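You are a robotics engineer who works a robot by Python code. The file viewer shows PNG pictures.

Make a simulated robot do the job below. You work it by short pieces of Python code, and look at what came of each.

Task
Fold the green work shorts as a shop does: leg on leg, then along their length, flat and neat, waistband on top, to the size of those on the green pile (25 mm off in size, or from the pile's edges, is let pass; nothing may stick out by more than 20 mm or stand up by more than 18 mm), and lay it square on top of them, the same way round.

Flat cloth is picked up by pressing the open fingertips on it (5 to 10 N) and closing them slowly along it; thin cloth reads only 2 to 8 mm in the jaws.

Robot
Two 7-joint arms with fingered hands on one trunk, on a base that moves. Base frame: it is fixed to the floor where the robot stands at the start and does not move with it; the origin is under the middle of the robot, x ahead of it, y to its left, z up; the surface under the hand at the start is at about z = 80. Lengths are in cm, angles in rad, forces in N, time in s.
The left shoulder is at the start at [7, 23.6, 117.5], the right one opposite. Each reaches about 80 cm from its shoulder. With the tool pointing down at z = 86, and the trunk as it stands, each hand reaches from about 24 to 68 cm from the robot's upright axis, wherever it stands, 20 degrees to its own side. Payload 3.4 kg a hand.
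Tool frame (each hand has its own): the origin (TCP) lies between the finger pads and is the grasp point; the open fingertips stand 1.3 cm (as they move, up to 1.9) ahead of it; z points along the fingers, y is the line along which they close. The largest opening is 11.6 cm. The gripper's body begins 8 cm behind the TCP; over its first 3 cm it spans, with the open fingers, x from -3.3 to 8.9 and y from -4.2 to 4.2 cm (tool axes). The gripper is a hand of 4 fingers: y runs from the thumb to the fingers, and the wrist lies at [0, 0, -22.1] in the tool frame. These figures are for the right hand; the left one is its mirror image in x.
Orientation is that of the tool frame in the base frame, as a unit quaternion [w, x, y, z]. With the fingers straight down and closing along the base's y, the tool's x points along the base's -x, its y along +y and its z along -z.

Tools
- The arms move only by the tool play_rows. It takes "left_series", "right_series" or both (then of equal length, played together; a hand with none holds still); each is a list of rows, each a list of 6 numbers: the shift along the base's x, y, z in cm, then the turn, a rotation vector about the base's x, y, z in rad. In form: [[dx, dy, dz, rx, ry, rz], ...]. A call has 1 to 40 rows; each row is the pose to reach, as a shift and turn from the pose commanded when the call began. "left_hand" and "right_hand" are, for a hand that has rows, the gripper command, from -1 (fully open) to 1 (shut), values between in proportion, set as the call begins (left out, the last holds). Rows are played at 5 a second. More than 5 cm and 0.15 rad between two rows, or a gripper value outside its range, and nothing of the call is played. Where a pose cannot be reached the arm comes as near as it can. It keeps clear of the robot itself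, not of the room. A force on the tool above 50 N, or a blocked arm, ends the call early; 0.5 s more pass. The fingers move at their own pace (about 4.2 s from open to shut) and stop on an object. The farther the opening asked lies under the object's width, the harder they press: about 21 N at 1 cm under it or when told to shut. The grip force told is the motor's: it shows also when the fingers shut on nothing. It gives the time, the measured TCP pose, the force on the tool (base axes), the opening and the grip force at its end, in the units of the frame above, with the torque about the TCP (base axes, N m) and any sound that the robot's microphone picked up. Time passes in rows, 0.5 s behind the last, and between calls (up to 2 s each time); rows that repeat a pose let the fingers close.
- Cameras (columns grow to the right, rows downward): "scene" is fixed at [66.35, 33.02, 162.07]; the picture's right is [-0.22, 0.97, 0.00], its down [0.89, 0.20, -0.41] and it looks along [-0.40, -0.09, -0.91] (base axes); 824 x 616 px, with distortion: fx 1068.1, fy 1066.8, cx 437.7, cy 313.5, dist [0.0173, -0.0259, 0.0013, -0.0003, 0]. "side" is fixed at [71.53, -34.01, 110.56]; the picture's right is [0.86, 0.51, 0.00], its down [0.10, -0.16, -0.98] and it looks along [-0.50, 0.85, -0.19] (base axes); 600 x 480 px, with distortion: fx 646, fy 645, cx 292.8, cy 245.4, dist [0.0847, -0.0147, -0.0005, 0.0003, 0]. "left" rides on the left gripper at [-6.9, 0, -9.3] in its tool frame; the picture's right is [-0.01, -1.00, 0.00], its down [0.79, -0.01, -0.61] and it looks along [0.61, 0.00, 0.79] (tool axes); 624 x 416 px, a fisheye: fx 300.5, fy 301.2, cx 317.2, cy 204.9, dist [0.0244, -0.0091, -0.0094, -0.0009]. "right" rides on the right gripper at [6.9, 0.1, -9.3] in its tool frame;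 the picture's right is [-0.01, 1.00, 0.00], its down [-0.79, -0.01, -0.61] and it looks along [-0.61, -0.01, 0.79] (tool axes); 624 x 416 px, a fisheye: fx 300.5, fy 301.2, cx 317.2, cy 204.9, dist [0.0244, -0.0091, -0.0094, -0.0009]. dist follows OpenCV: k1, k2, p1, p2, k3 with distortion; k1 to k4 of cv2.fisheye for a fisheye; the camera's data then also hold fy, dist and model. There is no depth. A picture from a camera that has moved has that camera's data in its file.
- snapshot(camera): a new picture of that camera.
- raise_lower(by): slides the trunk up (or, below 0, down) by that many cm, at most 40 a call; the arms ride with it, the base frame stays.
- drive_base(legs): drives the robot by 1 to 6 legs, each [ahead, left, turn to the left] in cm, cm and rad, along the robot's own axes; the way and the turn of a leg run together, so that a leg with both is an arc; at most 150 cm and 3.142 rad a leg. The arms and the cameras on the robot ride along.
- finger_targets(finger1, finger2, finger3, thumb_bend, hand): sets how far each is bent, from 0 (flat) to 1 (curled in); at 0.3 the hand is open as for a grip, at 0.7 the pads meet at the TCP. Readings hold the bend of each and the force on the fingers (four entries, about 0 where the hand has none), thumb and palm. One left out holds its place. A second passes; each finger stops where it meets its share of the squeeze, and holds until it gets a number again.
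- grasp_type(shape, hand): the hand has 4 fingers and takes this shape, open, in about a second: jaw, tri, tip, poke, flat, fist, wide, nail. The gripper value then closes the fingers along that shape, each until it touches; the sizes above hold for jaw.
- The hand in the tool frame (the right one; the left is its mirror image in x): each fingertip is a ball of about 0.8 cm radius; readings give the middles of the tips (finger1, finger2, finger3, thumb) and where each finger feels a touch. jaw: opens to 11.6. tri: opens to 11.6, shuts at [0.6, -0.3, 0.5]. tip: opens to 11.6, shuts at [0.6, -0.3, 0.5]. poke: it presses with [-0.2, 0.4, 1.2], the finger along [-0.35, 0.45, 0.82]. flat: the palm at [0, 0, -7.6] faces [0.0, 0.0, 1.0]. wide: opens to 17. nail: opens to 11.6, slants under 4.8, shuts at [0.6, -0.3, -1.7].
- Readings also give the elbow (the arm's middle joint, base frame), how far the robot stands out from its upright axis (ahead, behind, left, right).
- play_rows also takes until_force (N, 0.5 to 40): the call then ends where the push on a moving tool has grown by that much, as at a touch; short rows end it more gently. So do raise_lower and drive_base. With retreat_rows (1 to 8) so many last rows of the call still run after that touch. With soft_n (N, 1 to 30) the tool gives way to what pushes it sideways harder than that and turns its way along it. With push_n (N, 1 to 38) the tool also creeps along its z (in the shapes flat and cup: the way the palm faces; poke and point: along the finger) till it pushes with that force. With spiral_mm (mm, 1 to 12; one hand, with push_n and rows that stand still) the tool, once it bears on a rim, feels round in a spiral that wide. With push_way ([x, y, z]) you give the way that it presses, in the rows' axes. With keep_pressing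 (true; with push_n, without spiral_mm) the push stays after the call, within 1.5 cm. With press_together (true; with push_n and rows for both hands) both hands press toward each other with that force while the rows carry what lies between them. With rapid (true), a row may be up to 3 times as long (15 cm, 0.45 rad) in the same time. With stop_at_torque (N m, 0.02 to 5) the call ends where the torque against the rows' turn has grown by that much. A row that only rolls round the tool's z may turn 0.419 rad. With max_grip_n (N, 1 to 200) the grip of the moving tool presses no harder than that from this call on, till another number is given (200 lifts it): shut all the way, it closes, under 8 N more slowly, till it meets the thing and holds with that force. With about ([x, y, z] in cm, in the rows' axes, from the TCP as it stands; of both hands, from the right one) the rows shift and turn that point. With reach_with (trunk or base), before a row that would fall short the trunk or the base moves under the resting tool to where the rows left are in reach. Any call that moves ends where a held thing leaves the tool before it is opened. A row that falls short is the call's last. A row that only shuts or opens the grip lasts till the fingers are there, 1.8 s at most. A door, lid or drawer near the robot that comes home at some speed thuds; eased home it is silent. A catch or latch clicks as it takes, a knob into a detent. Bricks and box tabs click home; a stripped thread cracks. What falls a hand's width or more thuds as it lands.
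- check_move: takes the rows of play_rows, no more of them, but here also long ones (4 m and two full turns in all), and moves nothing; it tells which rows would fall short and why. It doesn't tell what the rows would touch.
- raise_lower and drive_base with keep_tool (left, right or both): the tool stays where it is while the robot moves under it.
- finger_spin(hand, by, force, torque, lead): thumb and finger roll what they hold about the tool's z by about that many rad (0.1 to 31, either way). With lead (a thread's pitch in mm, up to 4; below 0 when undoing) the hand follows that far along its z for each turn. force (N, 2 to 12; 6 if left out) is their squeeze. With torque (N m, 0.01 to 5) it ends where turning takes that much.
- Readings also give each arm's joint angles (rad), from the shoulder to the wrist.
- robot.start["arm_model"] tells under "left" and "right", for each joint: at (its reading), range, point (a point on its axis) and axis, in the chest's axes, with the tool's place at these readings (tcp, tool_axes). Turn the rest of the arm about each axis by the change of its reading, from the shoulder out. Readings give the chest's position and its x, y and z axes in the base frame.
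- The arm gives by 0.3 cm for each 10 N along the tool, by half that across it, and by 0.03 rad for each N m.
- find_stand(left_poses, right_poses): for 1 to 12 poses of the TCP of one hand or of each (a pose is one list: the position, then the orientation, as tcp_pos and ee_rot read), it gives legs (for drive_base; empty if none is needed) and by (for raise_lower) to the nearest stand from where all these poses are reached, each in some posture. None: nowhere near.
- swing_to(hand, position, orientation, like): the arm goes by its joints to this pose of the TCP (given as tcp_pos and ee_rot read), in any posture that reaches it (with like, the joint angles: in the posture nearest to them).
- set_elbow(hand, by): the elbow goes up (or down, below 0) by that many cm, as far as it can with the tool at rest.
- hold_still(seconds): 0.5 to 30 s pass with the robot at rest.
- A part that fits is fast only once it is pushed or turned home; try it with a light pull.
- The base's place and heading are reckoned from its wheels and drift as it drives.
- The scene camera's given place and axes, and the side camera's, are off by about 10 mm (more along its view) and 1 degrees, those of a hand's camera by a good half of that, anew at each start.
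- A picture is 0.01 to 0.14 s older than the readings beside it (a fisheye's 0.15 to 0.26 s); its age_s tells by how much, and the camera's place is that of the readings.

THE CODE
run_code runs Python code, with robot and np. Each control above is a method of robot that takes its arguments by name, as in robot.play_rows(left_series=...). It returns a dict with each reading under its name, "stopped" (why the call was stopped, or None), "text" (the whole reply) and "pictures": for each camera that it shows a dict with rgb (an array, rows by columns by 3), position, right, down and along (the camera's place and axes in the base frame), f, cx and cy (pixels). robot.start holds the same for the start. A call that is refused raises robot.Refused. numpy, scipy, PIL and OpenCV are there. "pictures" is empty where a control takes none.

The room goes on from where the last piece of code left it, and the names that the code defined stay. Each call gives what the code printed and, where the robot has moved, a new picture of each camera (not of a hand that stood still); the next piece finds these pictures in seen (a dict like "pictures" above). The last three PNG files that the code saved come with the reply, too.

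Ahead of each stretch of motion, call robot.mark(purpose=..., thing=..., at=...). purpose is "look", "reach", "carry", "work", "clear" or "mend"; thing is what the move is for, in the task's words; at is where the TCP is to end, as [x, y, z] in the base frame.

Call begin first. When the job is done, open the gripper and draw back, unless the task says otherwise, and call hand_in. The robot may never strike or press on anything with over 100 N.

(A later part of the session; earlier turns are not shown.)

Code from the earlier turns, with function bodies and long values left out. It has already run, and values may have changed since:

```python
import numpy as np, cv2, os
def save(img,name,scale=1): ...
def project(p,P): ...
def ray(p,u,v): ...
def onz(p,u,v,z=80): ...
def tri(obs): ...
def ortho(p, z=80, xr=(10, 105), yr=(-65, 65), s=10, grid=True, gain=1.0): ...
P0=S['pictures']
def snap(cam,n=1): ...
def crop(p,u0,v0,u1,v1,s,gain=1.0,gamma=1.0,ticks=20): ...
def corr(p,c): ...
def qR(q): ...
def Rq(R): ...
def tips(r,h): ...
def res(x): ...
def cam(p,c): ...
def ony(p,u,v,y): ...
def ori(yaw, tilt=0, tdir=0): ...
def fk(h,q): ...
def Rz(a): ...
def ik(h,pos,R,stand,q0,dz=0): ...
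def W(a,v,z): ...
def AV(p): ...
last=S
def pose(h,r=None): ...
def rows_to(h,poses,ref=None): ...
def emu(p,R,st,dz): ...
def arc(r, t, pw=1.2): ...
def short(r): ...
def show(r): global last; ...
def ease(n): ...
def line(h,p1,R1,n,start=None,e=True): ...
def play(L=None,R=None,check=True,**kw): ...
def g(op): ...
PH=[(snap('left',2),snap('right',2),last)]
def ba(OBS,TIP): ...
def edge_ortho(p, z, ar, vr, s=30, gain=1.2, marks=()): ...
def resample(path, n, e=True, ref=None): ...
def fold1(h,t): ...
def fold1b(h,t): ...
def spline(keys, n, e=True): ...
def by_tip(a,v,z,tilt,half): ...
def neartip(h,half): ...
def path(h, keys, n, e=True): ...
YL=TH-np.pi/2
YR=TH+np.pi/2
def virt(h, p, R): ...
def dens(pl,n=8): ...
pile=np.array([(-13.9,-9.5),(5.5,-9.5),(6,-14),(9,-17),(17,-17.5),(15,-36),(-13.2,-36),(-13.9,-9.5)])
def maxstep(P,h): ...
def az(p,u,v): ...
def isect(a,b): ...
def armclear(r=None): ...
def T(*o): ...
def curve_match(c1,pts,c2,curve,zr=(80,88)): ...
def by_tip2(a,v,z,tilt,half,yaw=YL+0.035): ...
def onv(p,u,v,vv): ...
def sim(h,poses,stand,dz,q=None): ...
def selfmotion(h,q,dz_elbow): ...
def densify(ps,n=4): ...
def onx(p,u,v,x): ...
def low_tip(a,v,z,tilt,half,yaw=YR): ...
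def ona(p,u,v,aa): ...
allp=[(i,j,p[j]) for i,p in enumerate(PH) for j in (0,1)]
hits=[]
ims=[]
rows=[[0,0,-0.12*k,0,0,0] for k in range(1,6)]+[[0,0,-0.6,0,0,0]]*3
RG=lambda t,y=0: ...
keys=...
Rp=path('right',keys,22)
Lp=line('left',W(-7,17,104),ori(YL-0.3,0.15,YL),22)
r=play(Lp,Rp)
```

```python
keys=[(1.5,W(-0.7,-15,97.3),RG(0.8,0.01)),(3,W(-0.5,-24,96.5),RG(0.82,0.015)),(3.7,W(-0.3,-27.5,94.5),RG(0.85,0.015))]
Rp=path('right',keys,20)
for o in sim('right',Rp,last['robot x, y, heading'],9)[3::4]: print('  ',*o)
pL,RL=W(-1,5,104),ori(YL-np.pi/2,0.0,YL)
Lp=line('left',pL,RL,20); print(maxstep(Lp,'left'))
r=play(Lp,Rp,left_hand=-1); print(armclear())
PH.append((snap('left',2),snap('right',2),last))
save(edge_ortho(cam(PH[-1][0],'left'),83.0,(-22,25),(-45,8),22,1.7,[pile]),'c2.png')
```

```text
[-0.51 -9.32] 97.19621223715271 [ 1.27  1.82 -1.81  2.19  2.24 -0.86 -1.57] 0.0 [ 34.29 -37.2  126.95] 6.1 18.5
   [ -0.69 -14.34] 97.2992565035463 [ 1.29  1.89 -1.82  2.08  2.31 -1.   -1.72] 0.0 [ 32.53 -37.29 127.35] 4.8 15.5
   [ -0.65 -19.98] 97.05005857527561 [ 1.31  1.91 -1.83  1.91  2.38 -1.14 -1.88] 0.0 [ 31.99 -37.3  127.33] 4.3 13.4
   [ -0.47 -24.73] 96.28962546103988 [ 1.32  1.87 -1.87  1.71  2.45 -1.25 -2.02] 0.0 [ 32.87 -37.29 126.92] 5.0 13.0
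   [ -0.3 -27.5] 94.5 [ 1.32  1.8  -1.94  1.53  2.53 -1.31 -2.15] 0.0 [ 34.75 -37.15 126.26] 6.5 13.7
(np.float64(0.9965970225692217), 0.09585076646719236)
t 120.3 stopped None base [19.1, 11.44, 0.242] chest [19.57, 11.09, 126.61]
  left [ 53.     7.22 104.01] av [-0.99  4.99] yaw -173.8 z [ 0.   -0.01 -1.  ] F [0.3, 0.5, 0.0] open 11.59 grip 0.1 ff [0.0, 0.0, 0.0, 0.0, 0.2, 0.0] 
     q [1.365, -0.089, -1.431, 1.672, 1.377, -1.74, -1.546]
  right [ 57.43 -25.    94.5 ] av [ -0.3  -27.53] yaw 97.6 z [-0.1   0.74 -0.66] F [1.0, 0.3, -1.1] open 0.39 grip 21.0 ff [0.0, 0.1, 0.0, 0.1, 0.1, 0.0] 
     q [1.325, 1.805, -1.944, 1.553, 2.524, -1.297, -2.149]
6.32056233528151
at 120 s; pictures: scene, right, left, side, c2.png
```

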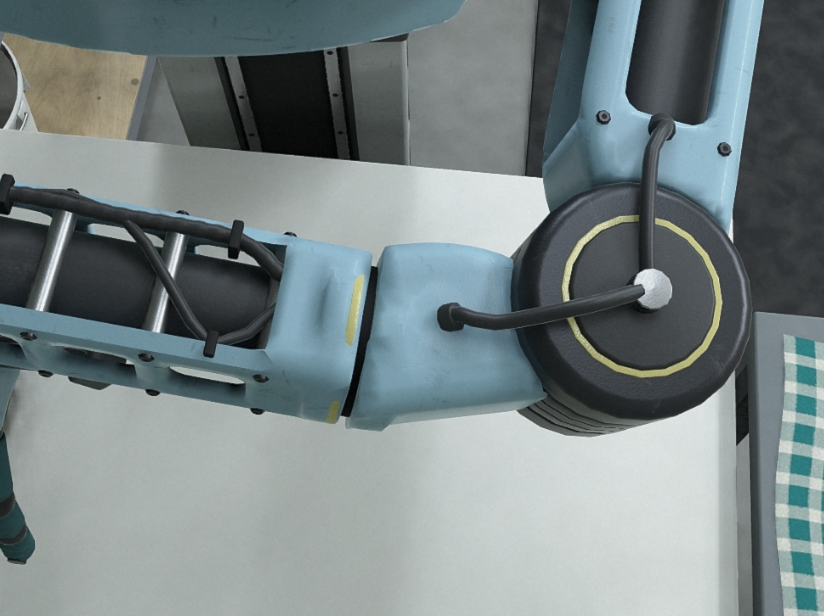

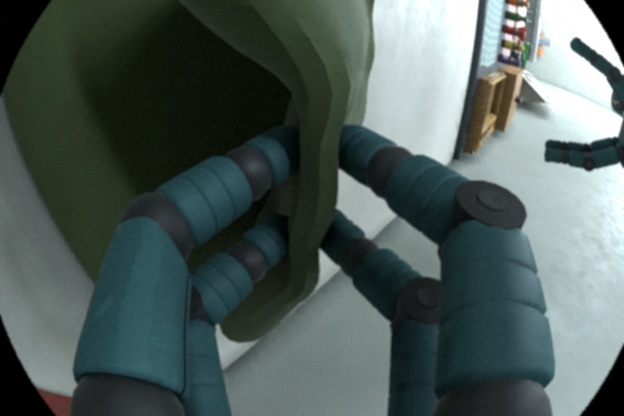

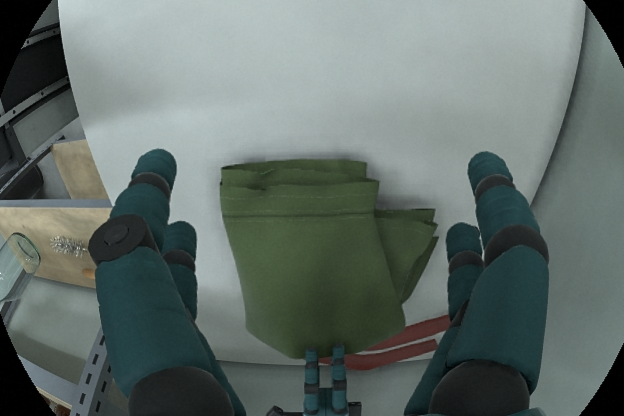

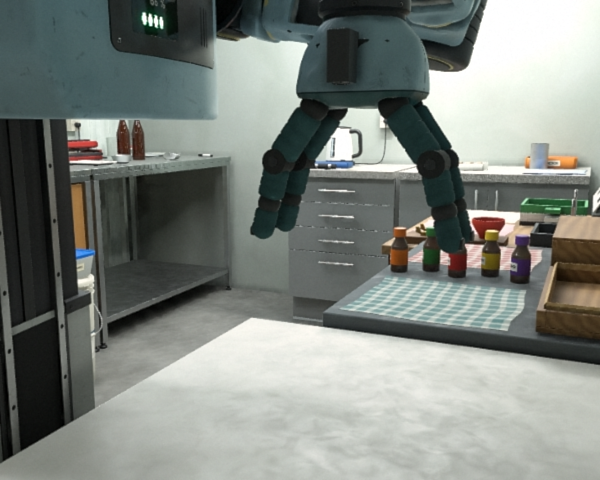

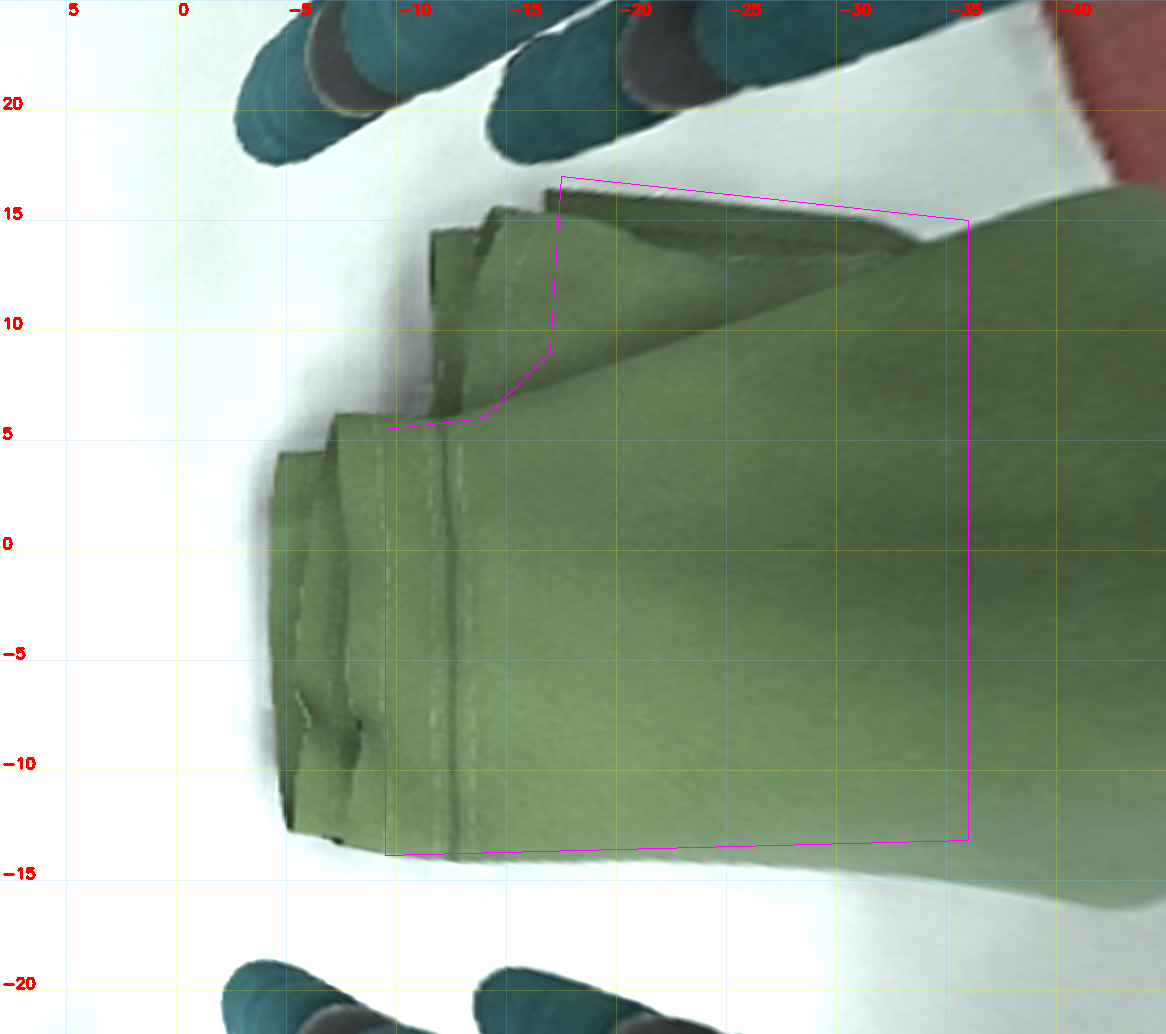

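```python
keys=[(1.2,W(-0.1,-30.7,91.7),RG(0.86,0.015)),(2.3,W(0.05,-32.8,88.6),RG(0.87,0.012)),(3.2,W(0.1,-33.7,85.9),RG(0.88,0.01))]
Rp=path('right',keys,14)
for o in sim('right',Rp,last['robot x, y, heading'],9)[3::5]: print('  ',*o)
r=play(R=Rp); print(armclear())
PH.append((snap('left',3),snap('right',2),last))
save(edge_ortho(cam(PH[-1][0],'left'),84.2,(-22,25),(-45,8),22,1.7,[pile]),'c2.png')
save(crop(PH[-1][0],190,140,470,360,4,gain=1.8),'c1.png')
```

```text
[ -0.17 -29.69] 92.75738494292811 [ 1.31  1.72 -2.01  1.39  2.6  -1.34 -2.26] 0.0 [ 36.63 -36.87 125.61] 7.8 14.9
   [  0.04 -32.61] 89.00219782564986 [ 1.19  1.54 -2.1   1.1   2.81 -1.39 -2.47] 0.01 [ 40.86 -35.64 123.81] 10.8 17.9
   [  0.1 -33.7] 85.9 [ 0.56  1.4  -1.49  0.87  2.81 -1.46 -2.53] 0.0 [ 42.2  -34.46 120.12] 11.8 19.5
t 123.7 stopped None base [19.1, 11.44, 0.242] chest [19.59, 11.11, 126.61]
  left [ 52.93   7.27 103.99] av [-1.06  5.04] yaw -173.8 z [ 0.   -0.01 -1.  ] F [0.4, 0.4, 0.3] open 11.59 grip 0.0 ff [0.1, 0.1, 0.0, 0.1, 0.0, 0.0] 
     q [1.363, -0.087, -1.431, 1.677, 1.377, -1.74, -1.545]
  right [ 58.52 -31.08  85.87] av [  0.09 -33.69] yaw 97.2 z [-0.1   0.76 -0.64] F [0.8, 0.4, 0.6] open 0.39 grip 21.4 ff [0.0, 0.1, 0.0, 0.0, 0.1, 0.1] 
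     q [0.74, 1.412, -1.73, 0.913, 2.878, -1.428, -2.56]
11.877484422800299
at 124 s; pictures: scene, right, side, c2.png, c1.png
```

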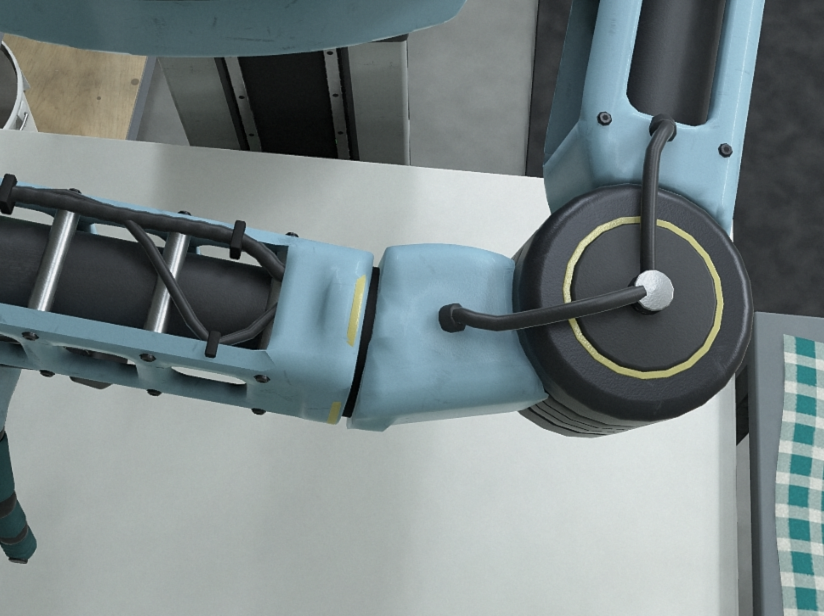

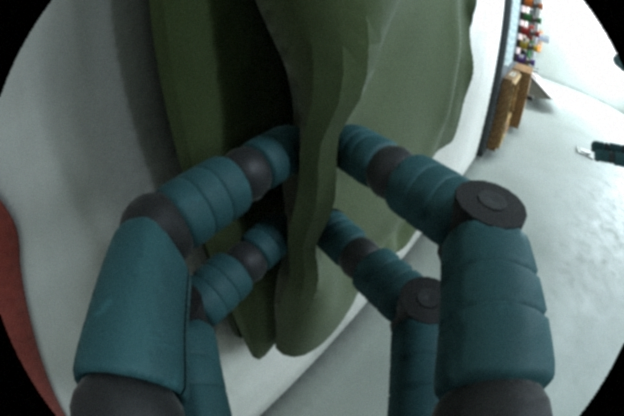

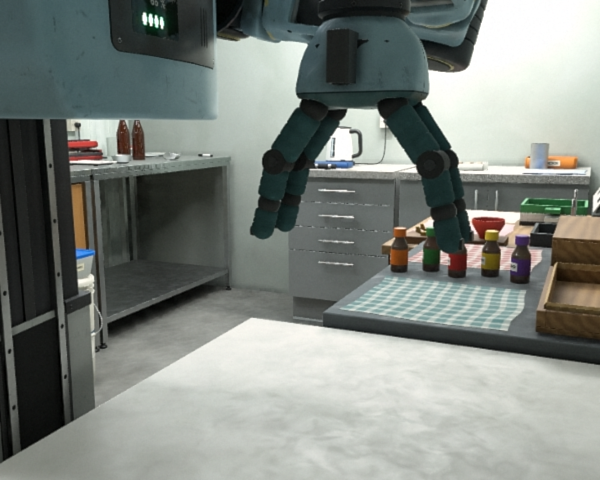

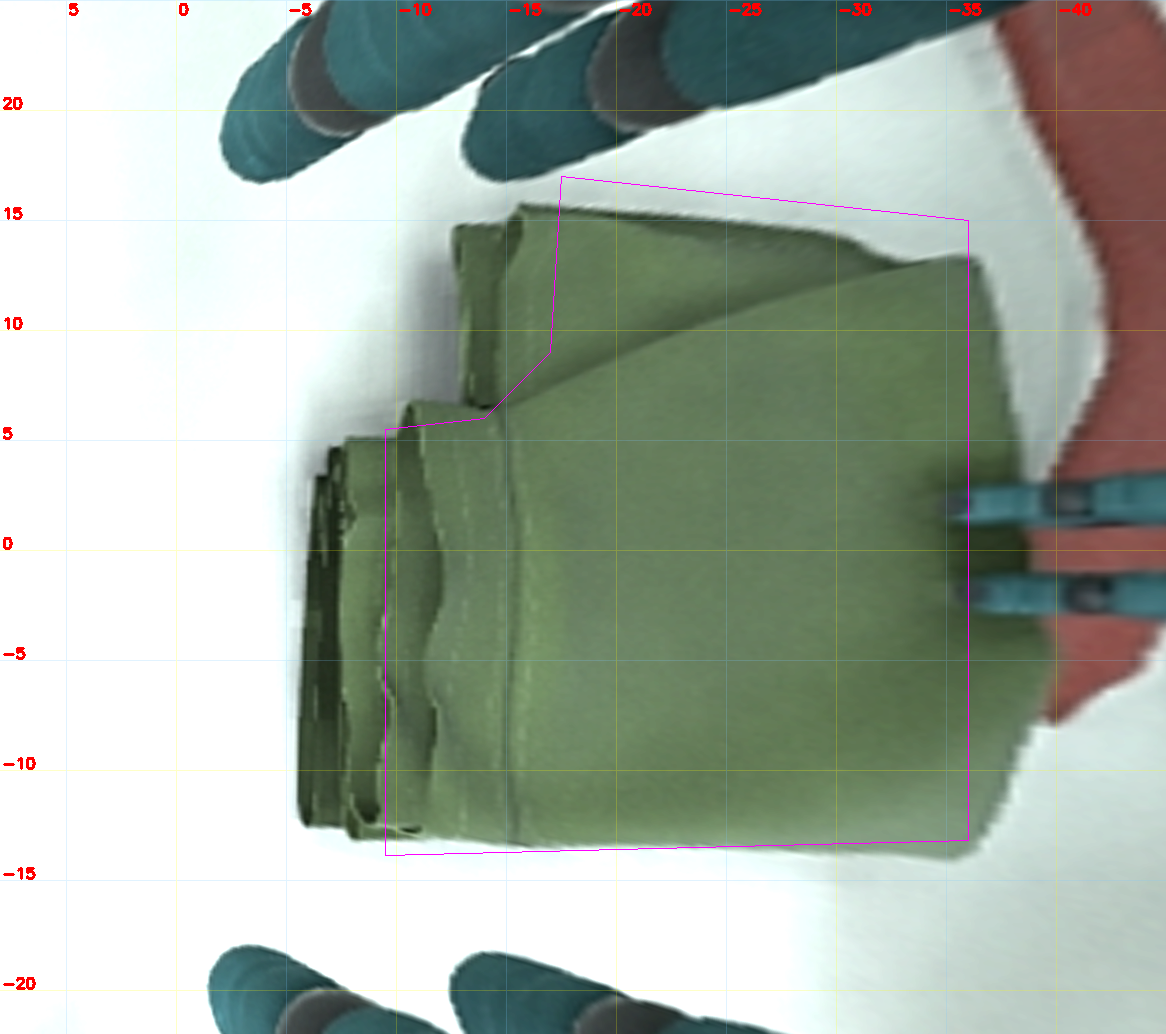

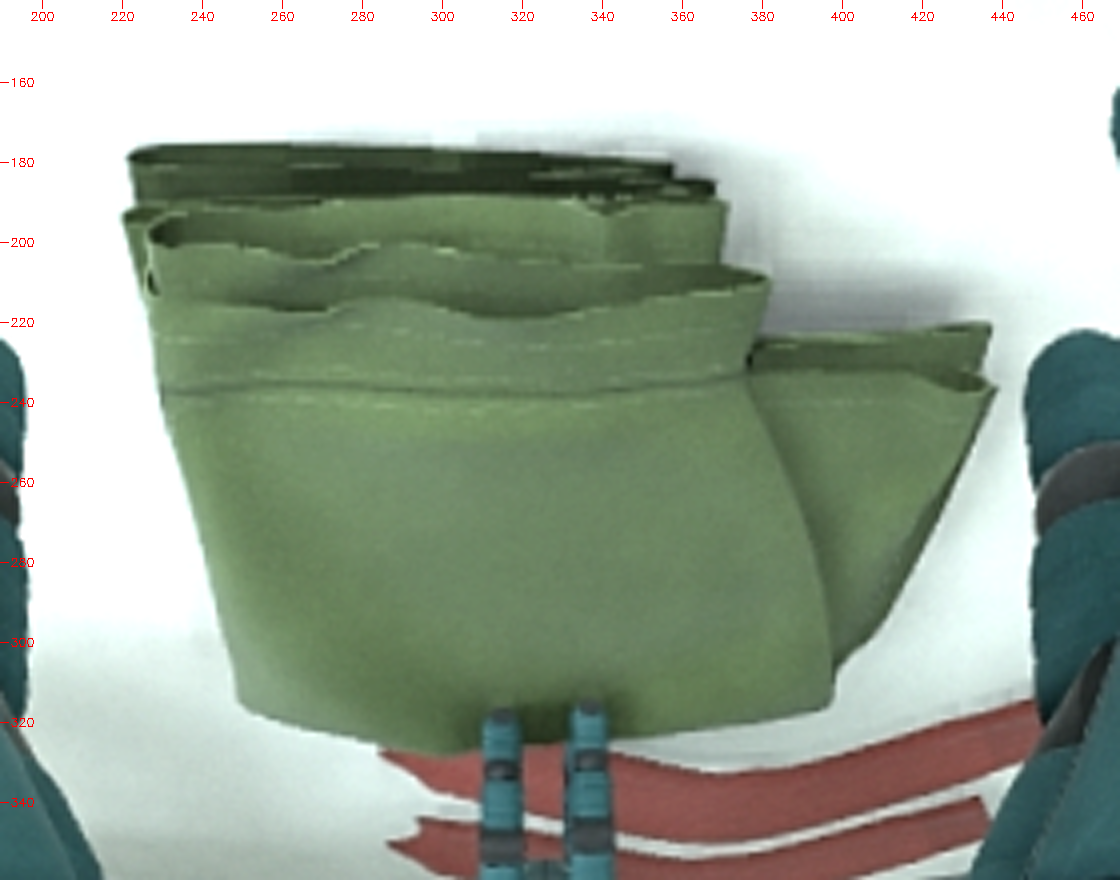

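```python
cr_=cam(PH[-1][1],'right'); cl_=cam(PH[-1][0],'left')
save(crop(PH[-1][1],120,0,500,400,3,gain=1.9,gamma=0.85),'c1.png')
print('pile far end',[ona(cr_,u,v,14.4) for u,v in [(245,340),(253,354),(260,358),(272,345)]])
print('mine far end',[ona(cr_,u,v,13.8) for u,v in [(274,330),(279,349),(295,356),(315,349),(340,322)]])
print('pile edge',[[np.r_[AV(onz(cr_,u,v,z)),z] for z in (81.5,82.3)] for u,v in [(150,0),(163,100),(185,170)]])
for nm,u,v,zs in [('lowest waist mid',300,188.5,(83,83.5)),('lowest waist far',371,190,(83,83.5)),('top waist far',382,209,(84,84.7)),('top waist mid',300,216,(84,85)),('pile top seam',220,193,(82.3,82.8)),('my seam',226,199,(83.5,84)),('lower hem',437,220,(82.3,83)),('upper hem',438,236,(83.5,84.3)),('pile bottom',221,179,(80.3,80.8))]:
    print(nm,[np.r_[AV(onz(cl_,u,v,z)),z] for z in zs])
```

```text
pile far end [array([ 14.4 , -36.05,  80.69]), array([ 14.4 , -36.43,  82.01]), array([ 14.4 , -36.3 ,  82.63]), array([ 14.4 , -34.94,  82.51])]
mine far end [array([ 13.8 , -34.1 ,  81.99]), array([ 13.8 , -34.99,  83.38]), array([ 13.8 , -34.65,  84.61]), array([ 13.8 , -33.31,  85.32]), array([ 13.8 , -30.37,  85.3 ])]
pile edge [[array([ -7.2 , -36.52,  81.5 ]), array([ -7.13, -36.83,  82.3 ])], [array([ -3.66, -36.62,  81.5 ]), array([ -3.86, -36.92,  82.3 ])], [array([ -0.7 , -36.43,  81.5 ]), array([ -1.13, -36.74,  82.3 ])]]
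lowest waist mid [array([-3.4 , -8.26, 83.  ]), array([-3.36, -7.91, 83.5 ])]
lowest waist far [array([ 5.32, -8.53, 83.  ]), array([ 5.21, -8.18, 83.5 ])]
top waist far [array([  6.8 , -10.73,  84.  ]), array([  6.61, -10.17,  84.7 ])]
top waist mid [array([ -3.5 , -11.77,  84.  ]), array([ -3.42, -10.93,  85.  ])]
pile top seam [array([-13.93,  -9.29,  82.3 ]), array([-13.73,  -8.93,  82.8 ])]
my seam [array([-12.82,  -9.38,  83.5 ]), array([-12.62,  -9.01,  84.  ])]
lower hem [array([ 15.67, -14.17,  82.3 ]), array([ 15.29, -13.56,  83.  ])]
upper hem [array([ 15.98, -16.17,  83.5 ]), array([ 15.51, -15.39,  84.3 ])]
pile bottom [array([-14.16,  -8.42,  80.3 ]), array([-13.96,  -8.1 ,  80.8 ])]
at 124 s; pictures: c1.png
```

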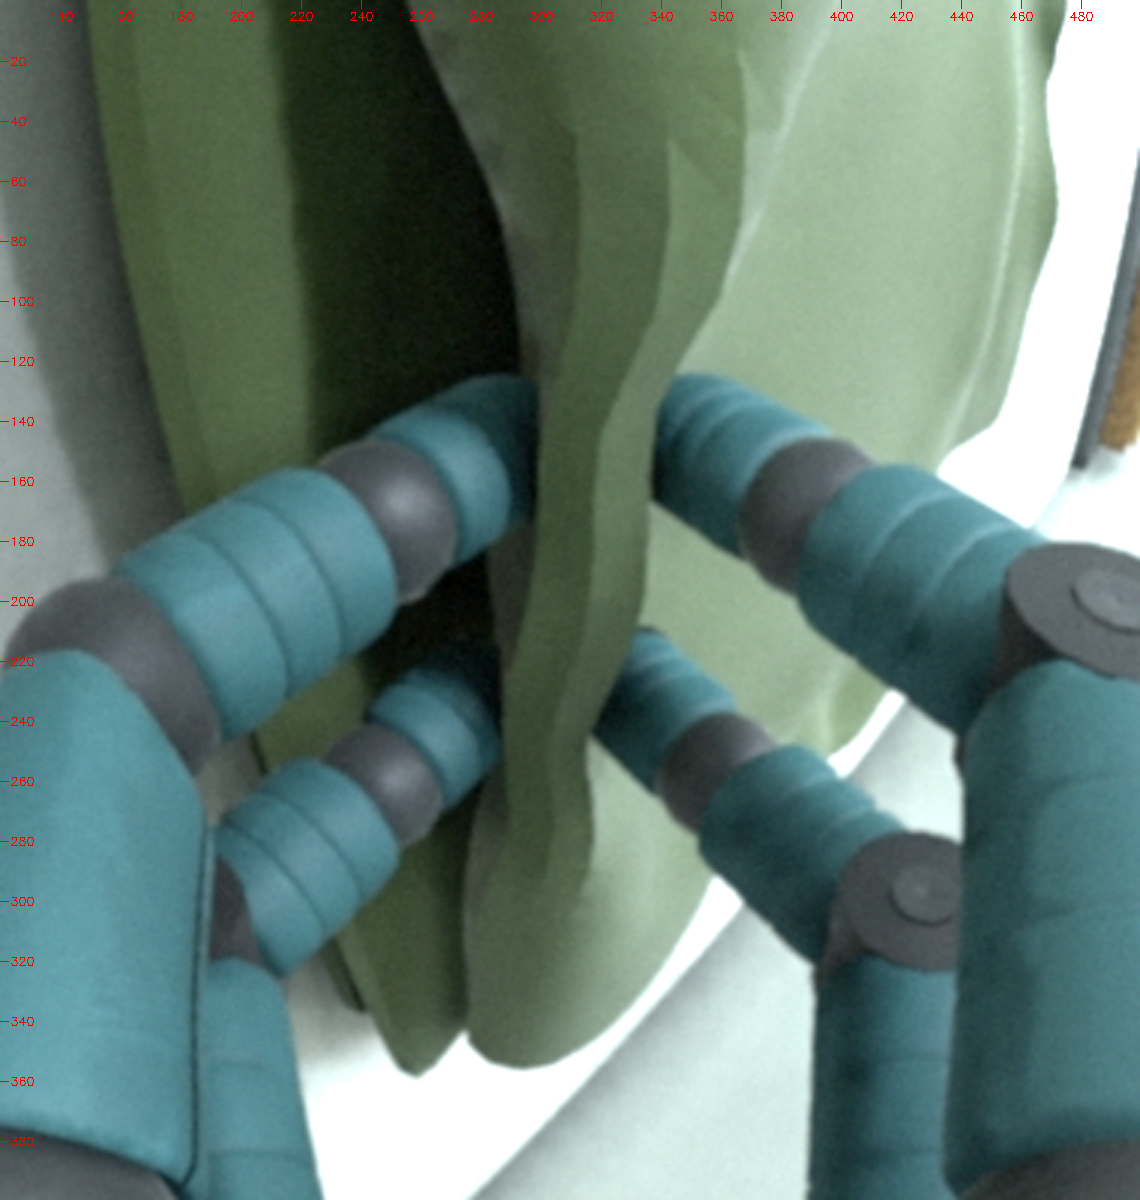

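```python
Rp=line('right',W(0.35,-35.4,85.9),RG(0.76,0.01),6)
r=play(R=Rp)
print([np.r_[AV(t),t[2]] for t in tips(last,'right')])
PH.append((snap('left',2),snap('right',2),last)); cr_=cam(PH[-1][1],'right'); cl_=cam(PH[-1][0],'left')
save(crop(PH[-1][1],120,0,500,400,3,gain=1.9,gamma=0.85),'c1.png'); save(crop(PH[-1][0],190,140,470,360,4,gain=1.8),'c2.png')
```

```text
t 125.3 stopped None base [19.1, 11.44, 0.242] chest [19.58, 11.12, 126.61]
  left [ 52.92   7.27 104.  ] av [-1.07  5.05] yaw -173.8 z [ 0.   -0.01 -1.  ] F [0.6, 0.4, 0.4] open 11.59 grip 0.1 ff [0.0, 0.0, 0.0, 0.0, 0.0, 0.0] 
     q [1.365, -0.087, -1.431, 1.676, 1.377, -1.74, -1.545]
  right [ 58.93 -32.68  85.89] av [  0.31 -35.33] yaw 97.2 z [-0.08  0.69 -0.72] F [0.3, 1.5, 0.1] open 0.39 grip 21.2 ff [0.1, 0.1, 0.0, 0.0, 0.1, 0.1] 
     q [0.773, 1.475, -1.709, 0.991, 2.772, -1.33, -2.506]
[array([ -1.61, -34.08,  86.4 ]), array([  2.24, -34.53,  85.86]), array([  2.23, -36.13,  84.58]), array([ -1.53, -35.59,  84.99])]
at 125 s; pictures: scene, right, side, c1.png, c2.png
```

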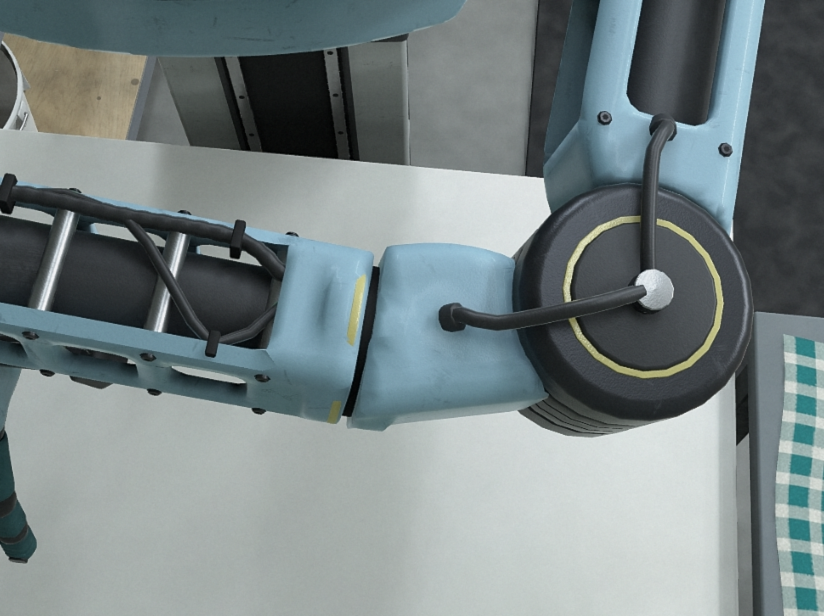

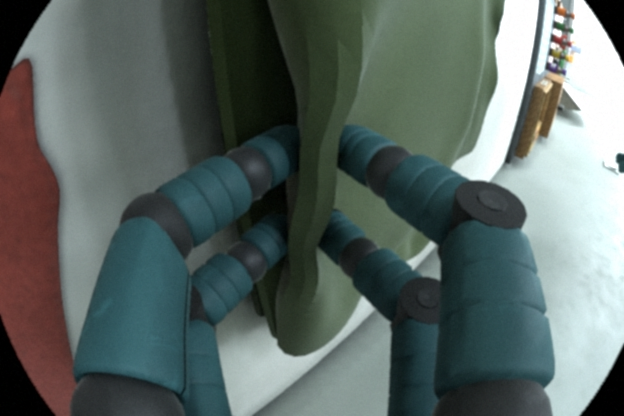

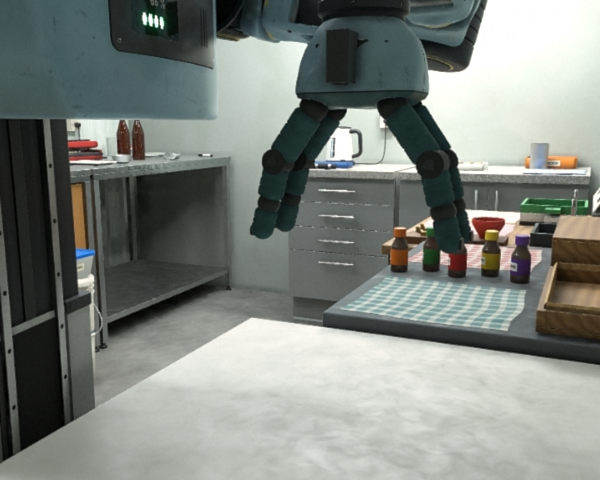

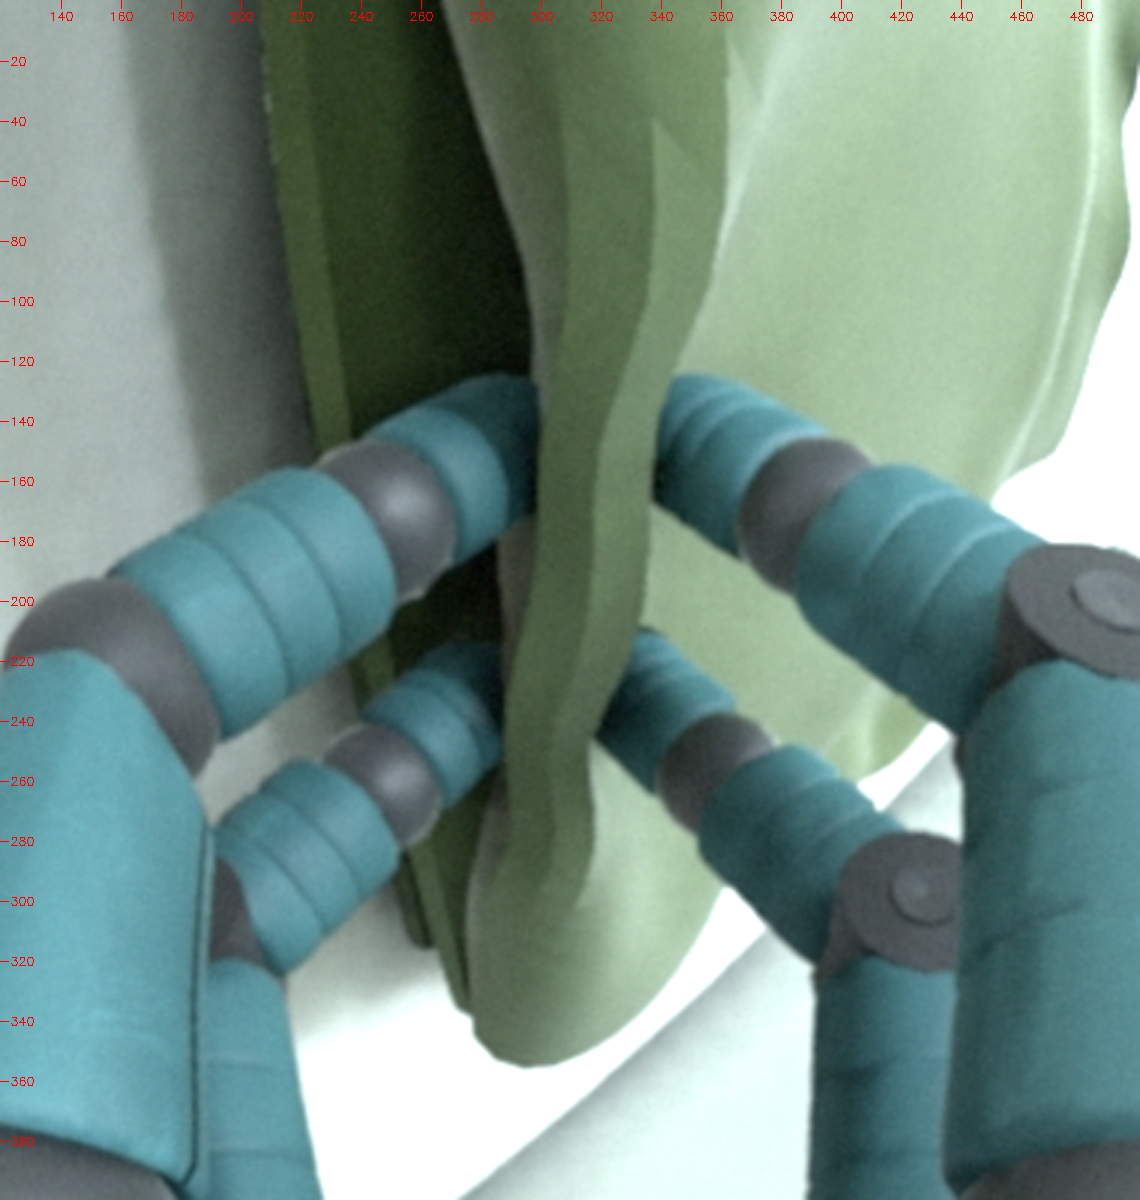

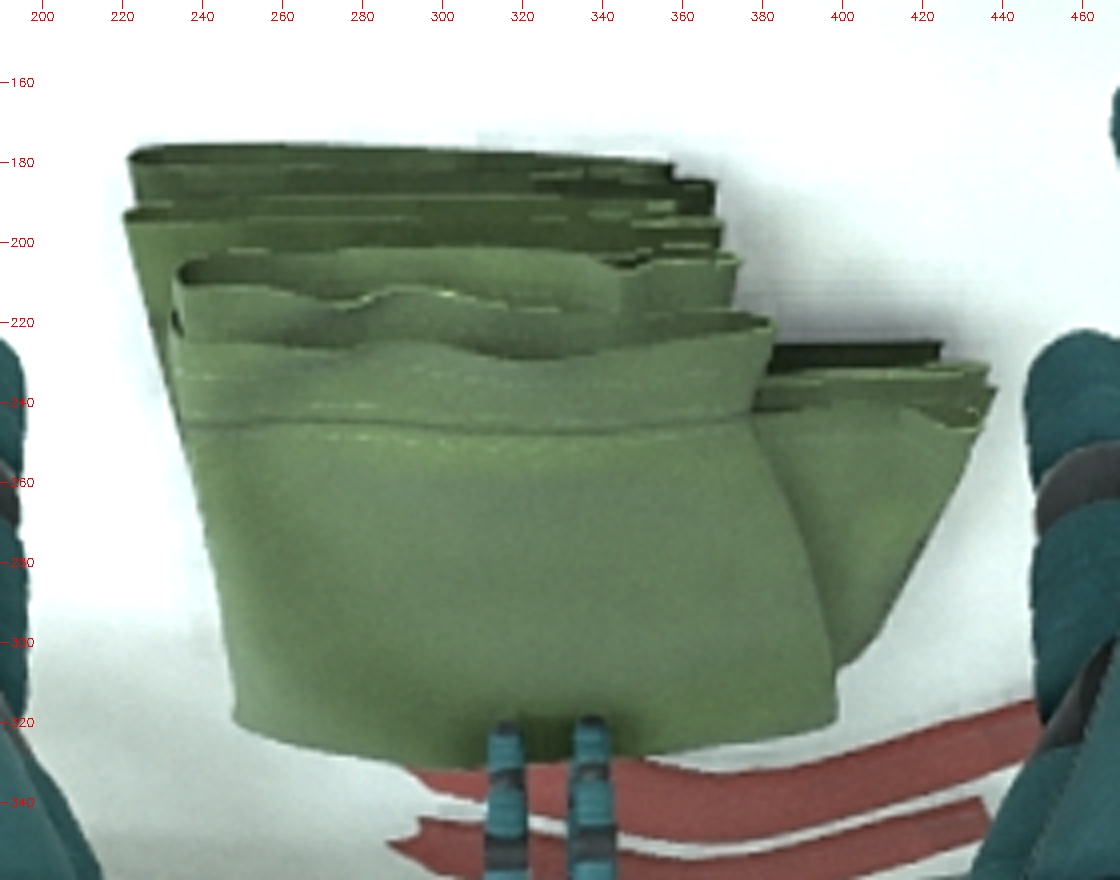

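```python
Rp=line('right',W(-0.1,-35.2,85.9),RG(0.76,0.09),7)
r=play(R=Rp)
PH.append((snap('left',3),snap('right',2),last)); cr_=cam(PH[-1][1],'right'); cl_=cam(PH[-1][0],'left')
save(crop(PH[-1][0],190,140,470,360,4,gain=1.8),'c2.png')
save(edge_ortho(cl_,84.0,(-22,25),(-45,8),22,1.7,[pile]),'c1.png')
```

```text
t 127.1 stopped None base [19.1, 11.44, 0.242] chest [19.61, 11.1, 126.61]
  left [ 52.94   7.27 103.99] av [-1.05  5.04] yaw -173.8 z [ 0.   -0.01 -1.  ] F [0.6, 0.2, 0.3] open 11.59 grip 0.0 ff [0.0, 0.1, 0.1, 0.0, 0.0, 0.0] 
     q [1.365, -0.087, -1.431, 1.677, 1.377, -1.74, -1.545]
  right [ 58.63 -32.69  85.95] av [  0.01 -35.31] yaw 101.6 z [-0.14  0.68 -0.72] F [2.1, 0.1, 0.7] open 0.39 grip 20.7 ff [0.1, 0.0, 0.1, 0.0, 0.0, 0.0] 
     q [0.787, 1.459, -1.698, 0.974, 2.71, -1.368, -2.529]
at 127 s; pictures: scene, right, side, c2.png, c1.png
```

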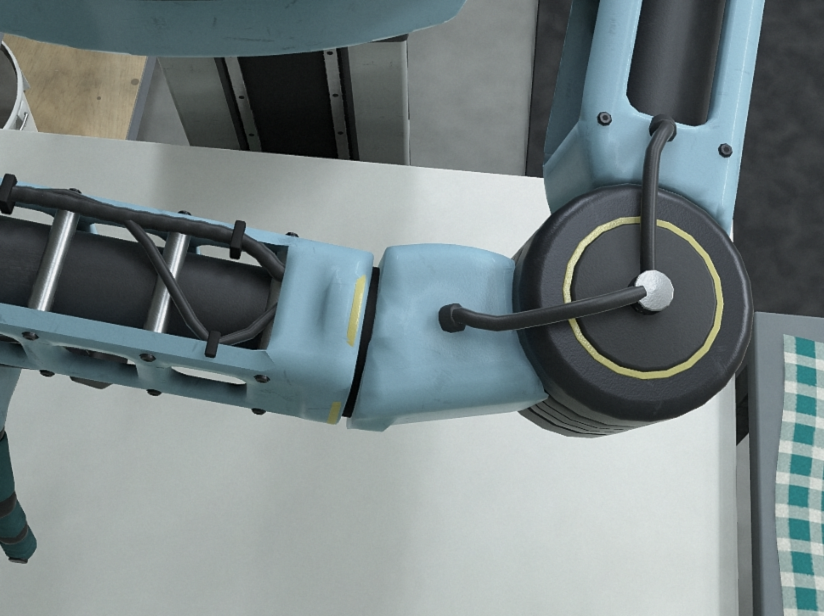

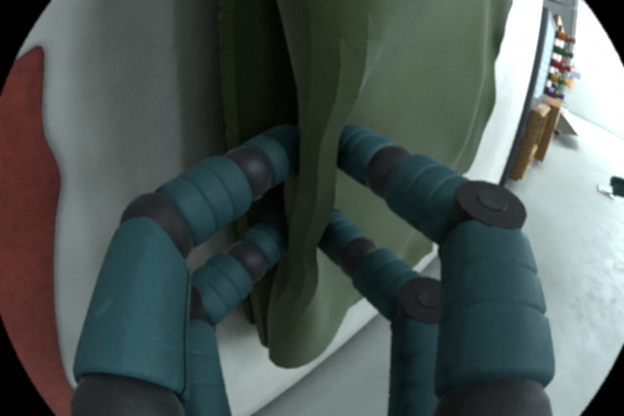

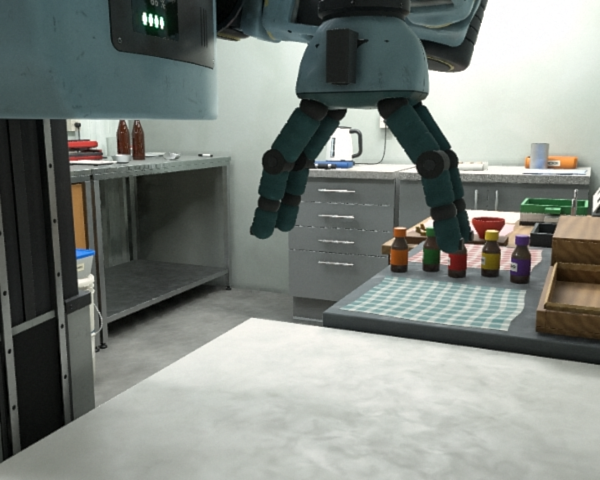

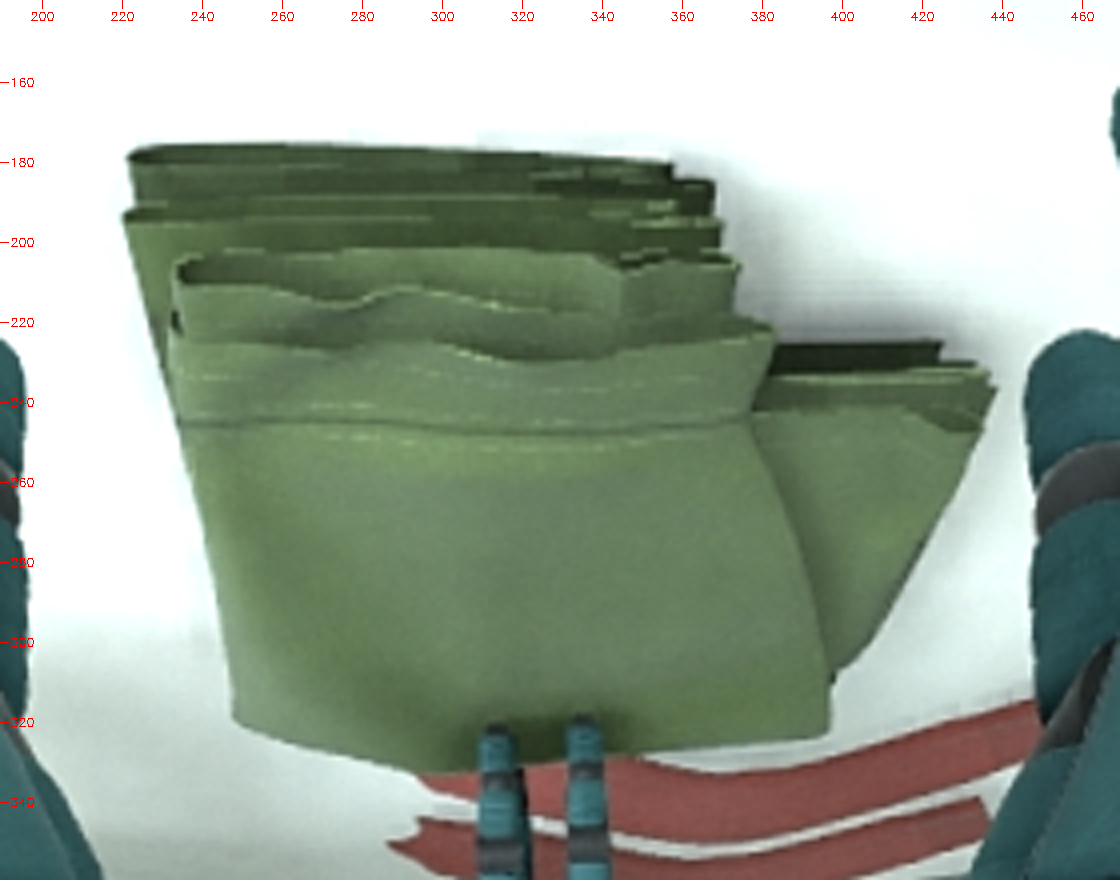

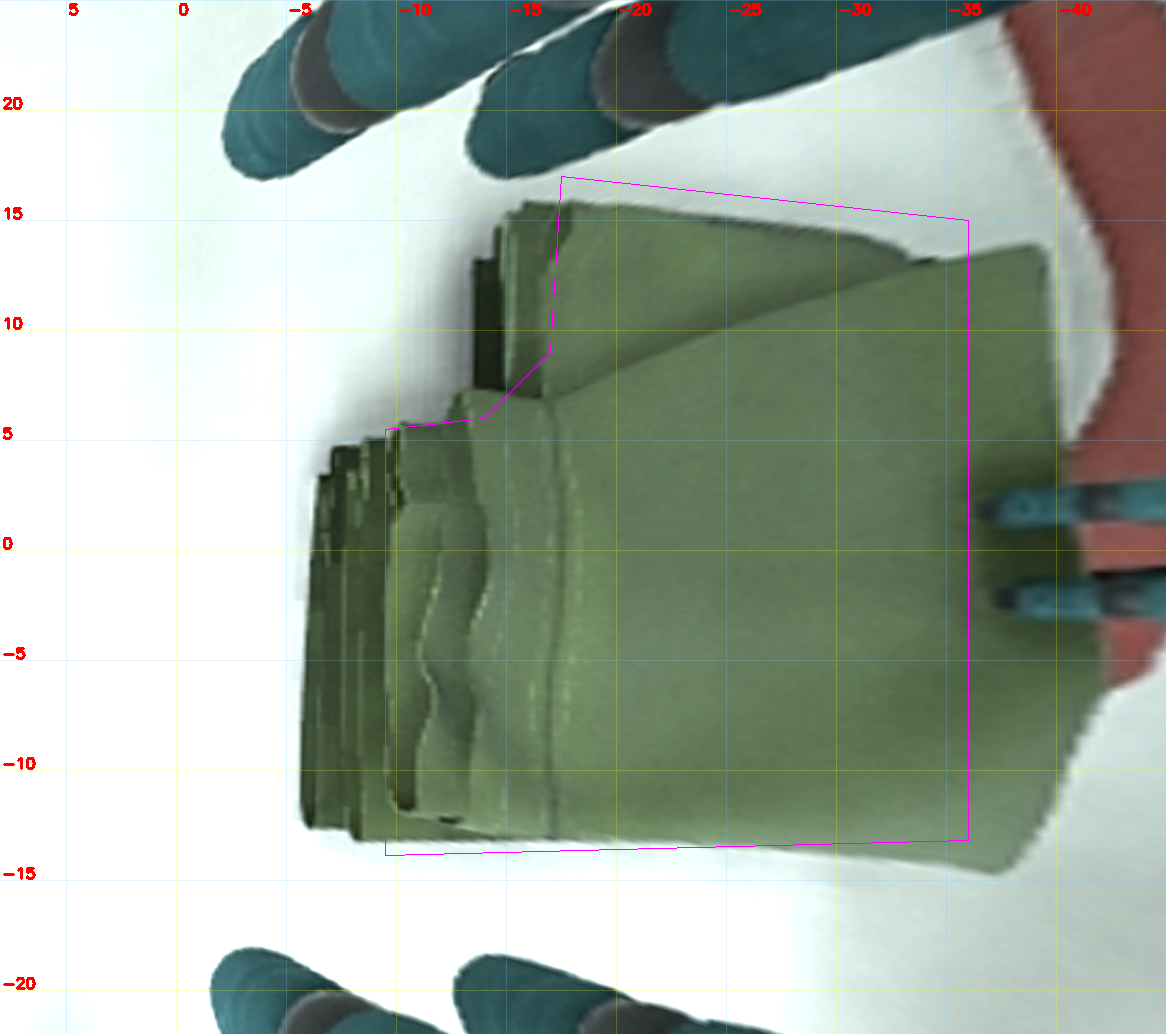

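```python
pl=cam(snap('left',4),'left'); pr=cam(snap('right',4),'right')
save(crop(pl,130,20,520,300,3,1.2),'l.png')
save(crop(pr,0,0,624,416,2,1.2),'r.png')
save(edge_ortho(pl,84,(-22,24),(-44,-2),22,1.3,marks=[pile]),'o.png')
print(pile)
```

```text
[[-13.9  -9.5]
 [  5.5  -9.5]
 [  6.  -14. ]
 [  9.  -17. ]
 [ 17.  -17.5]
 [ 15.  -36. ]
 [-13.2 -36. ]
 [-13.9  -9.5]]
at 127 s; pictures: l.png, r.png, o.png
```

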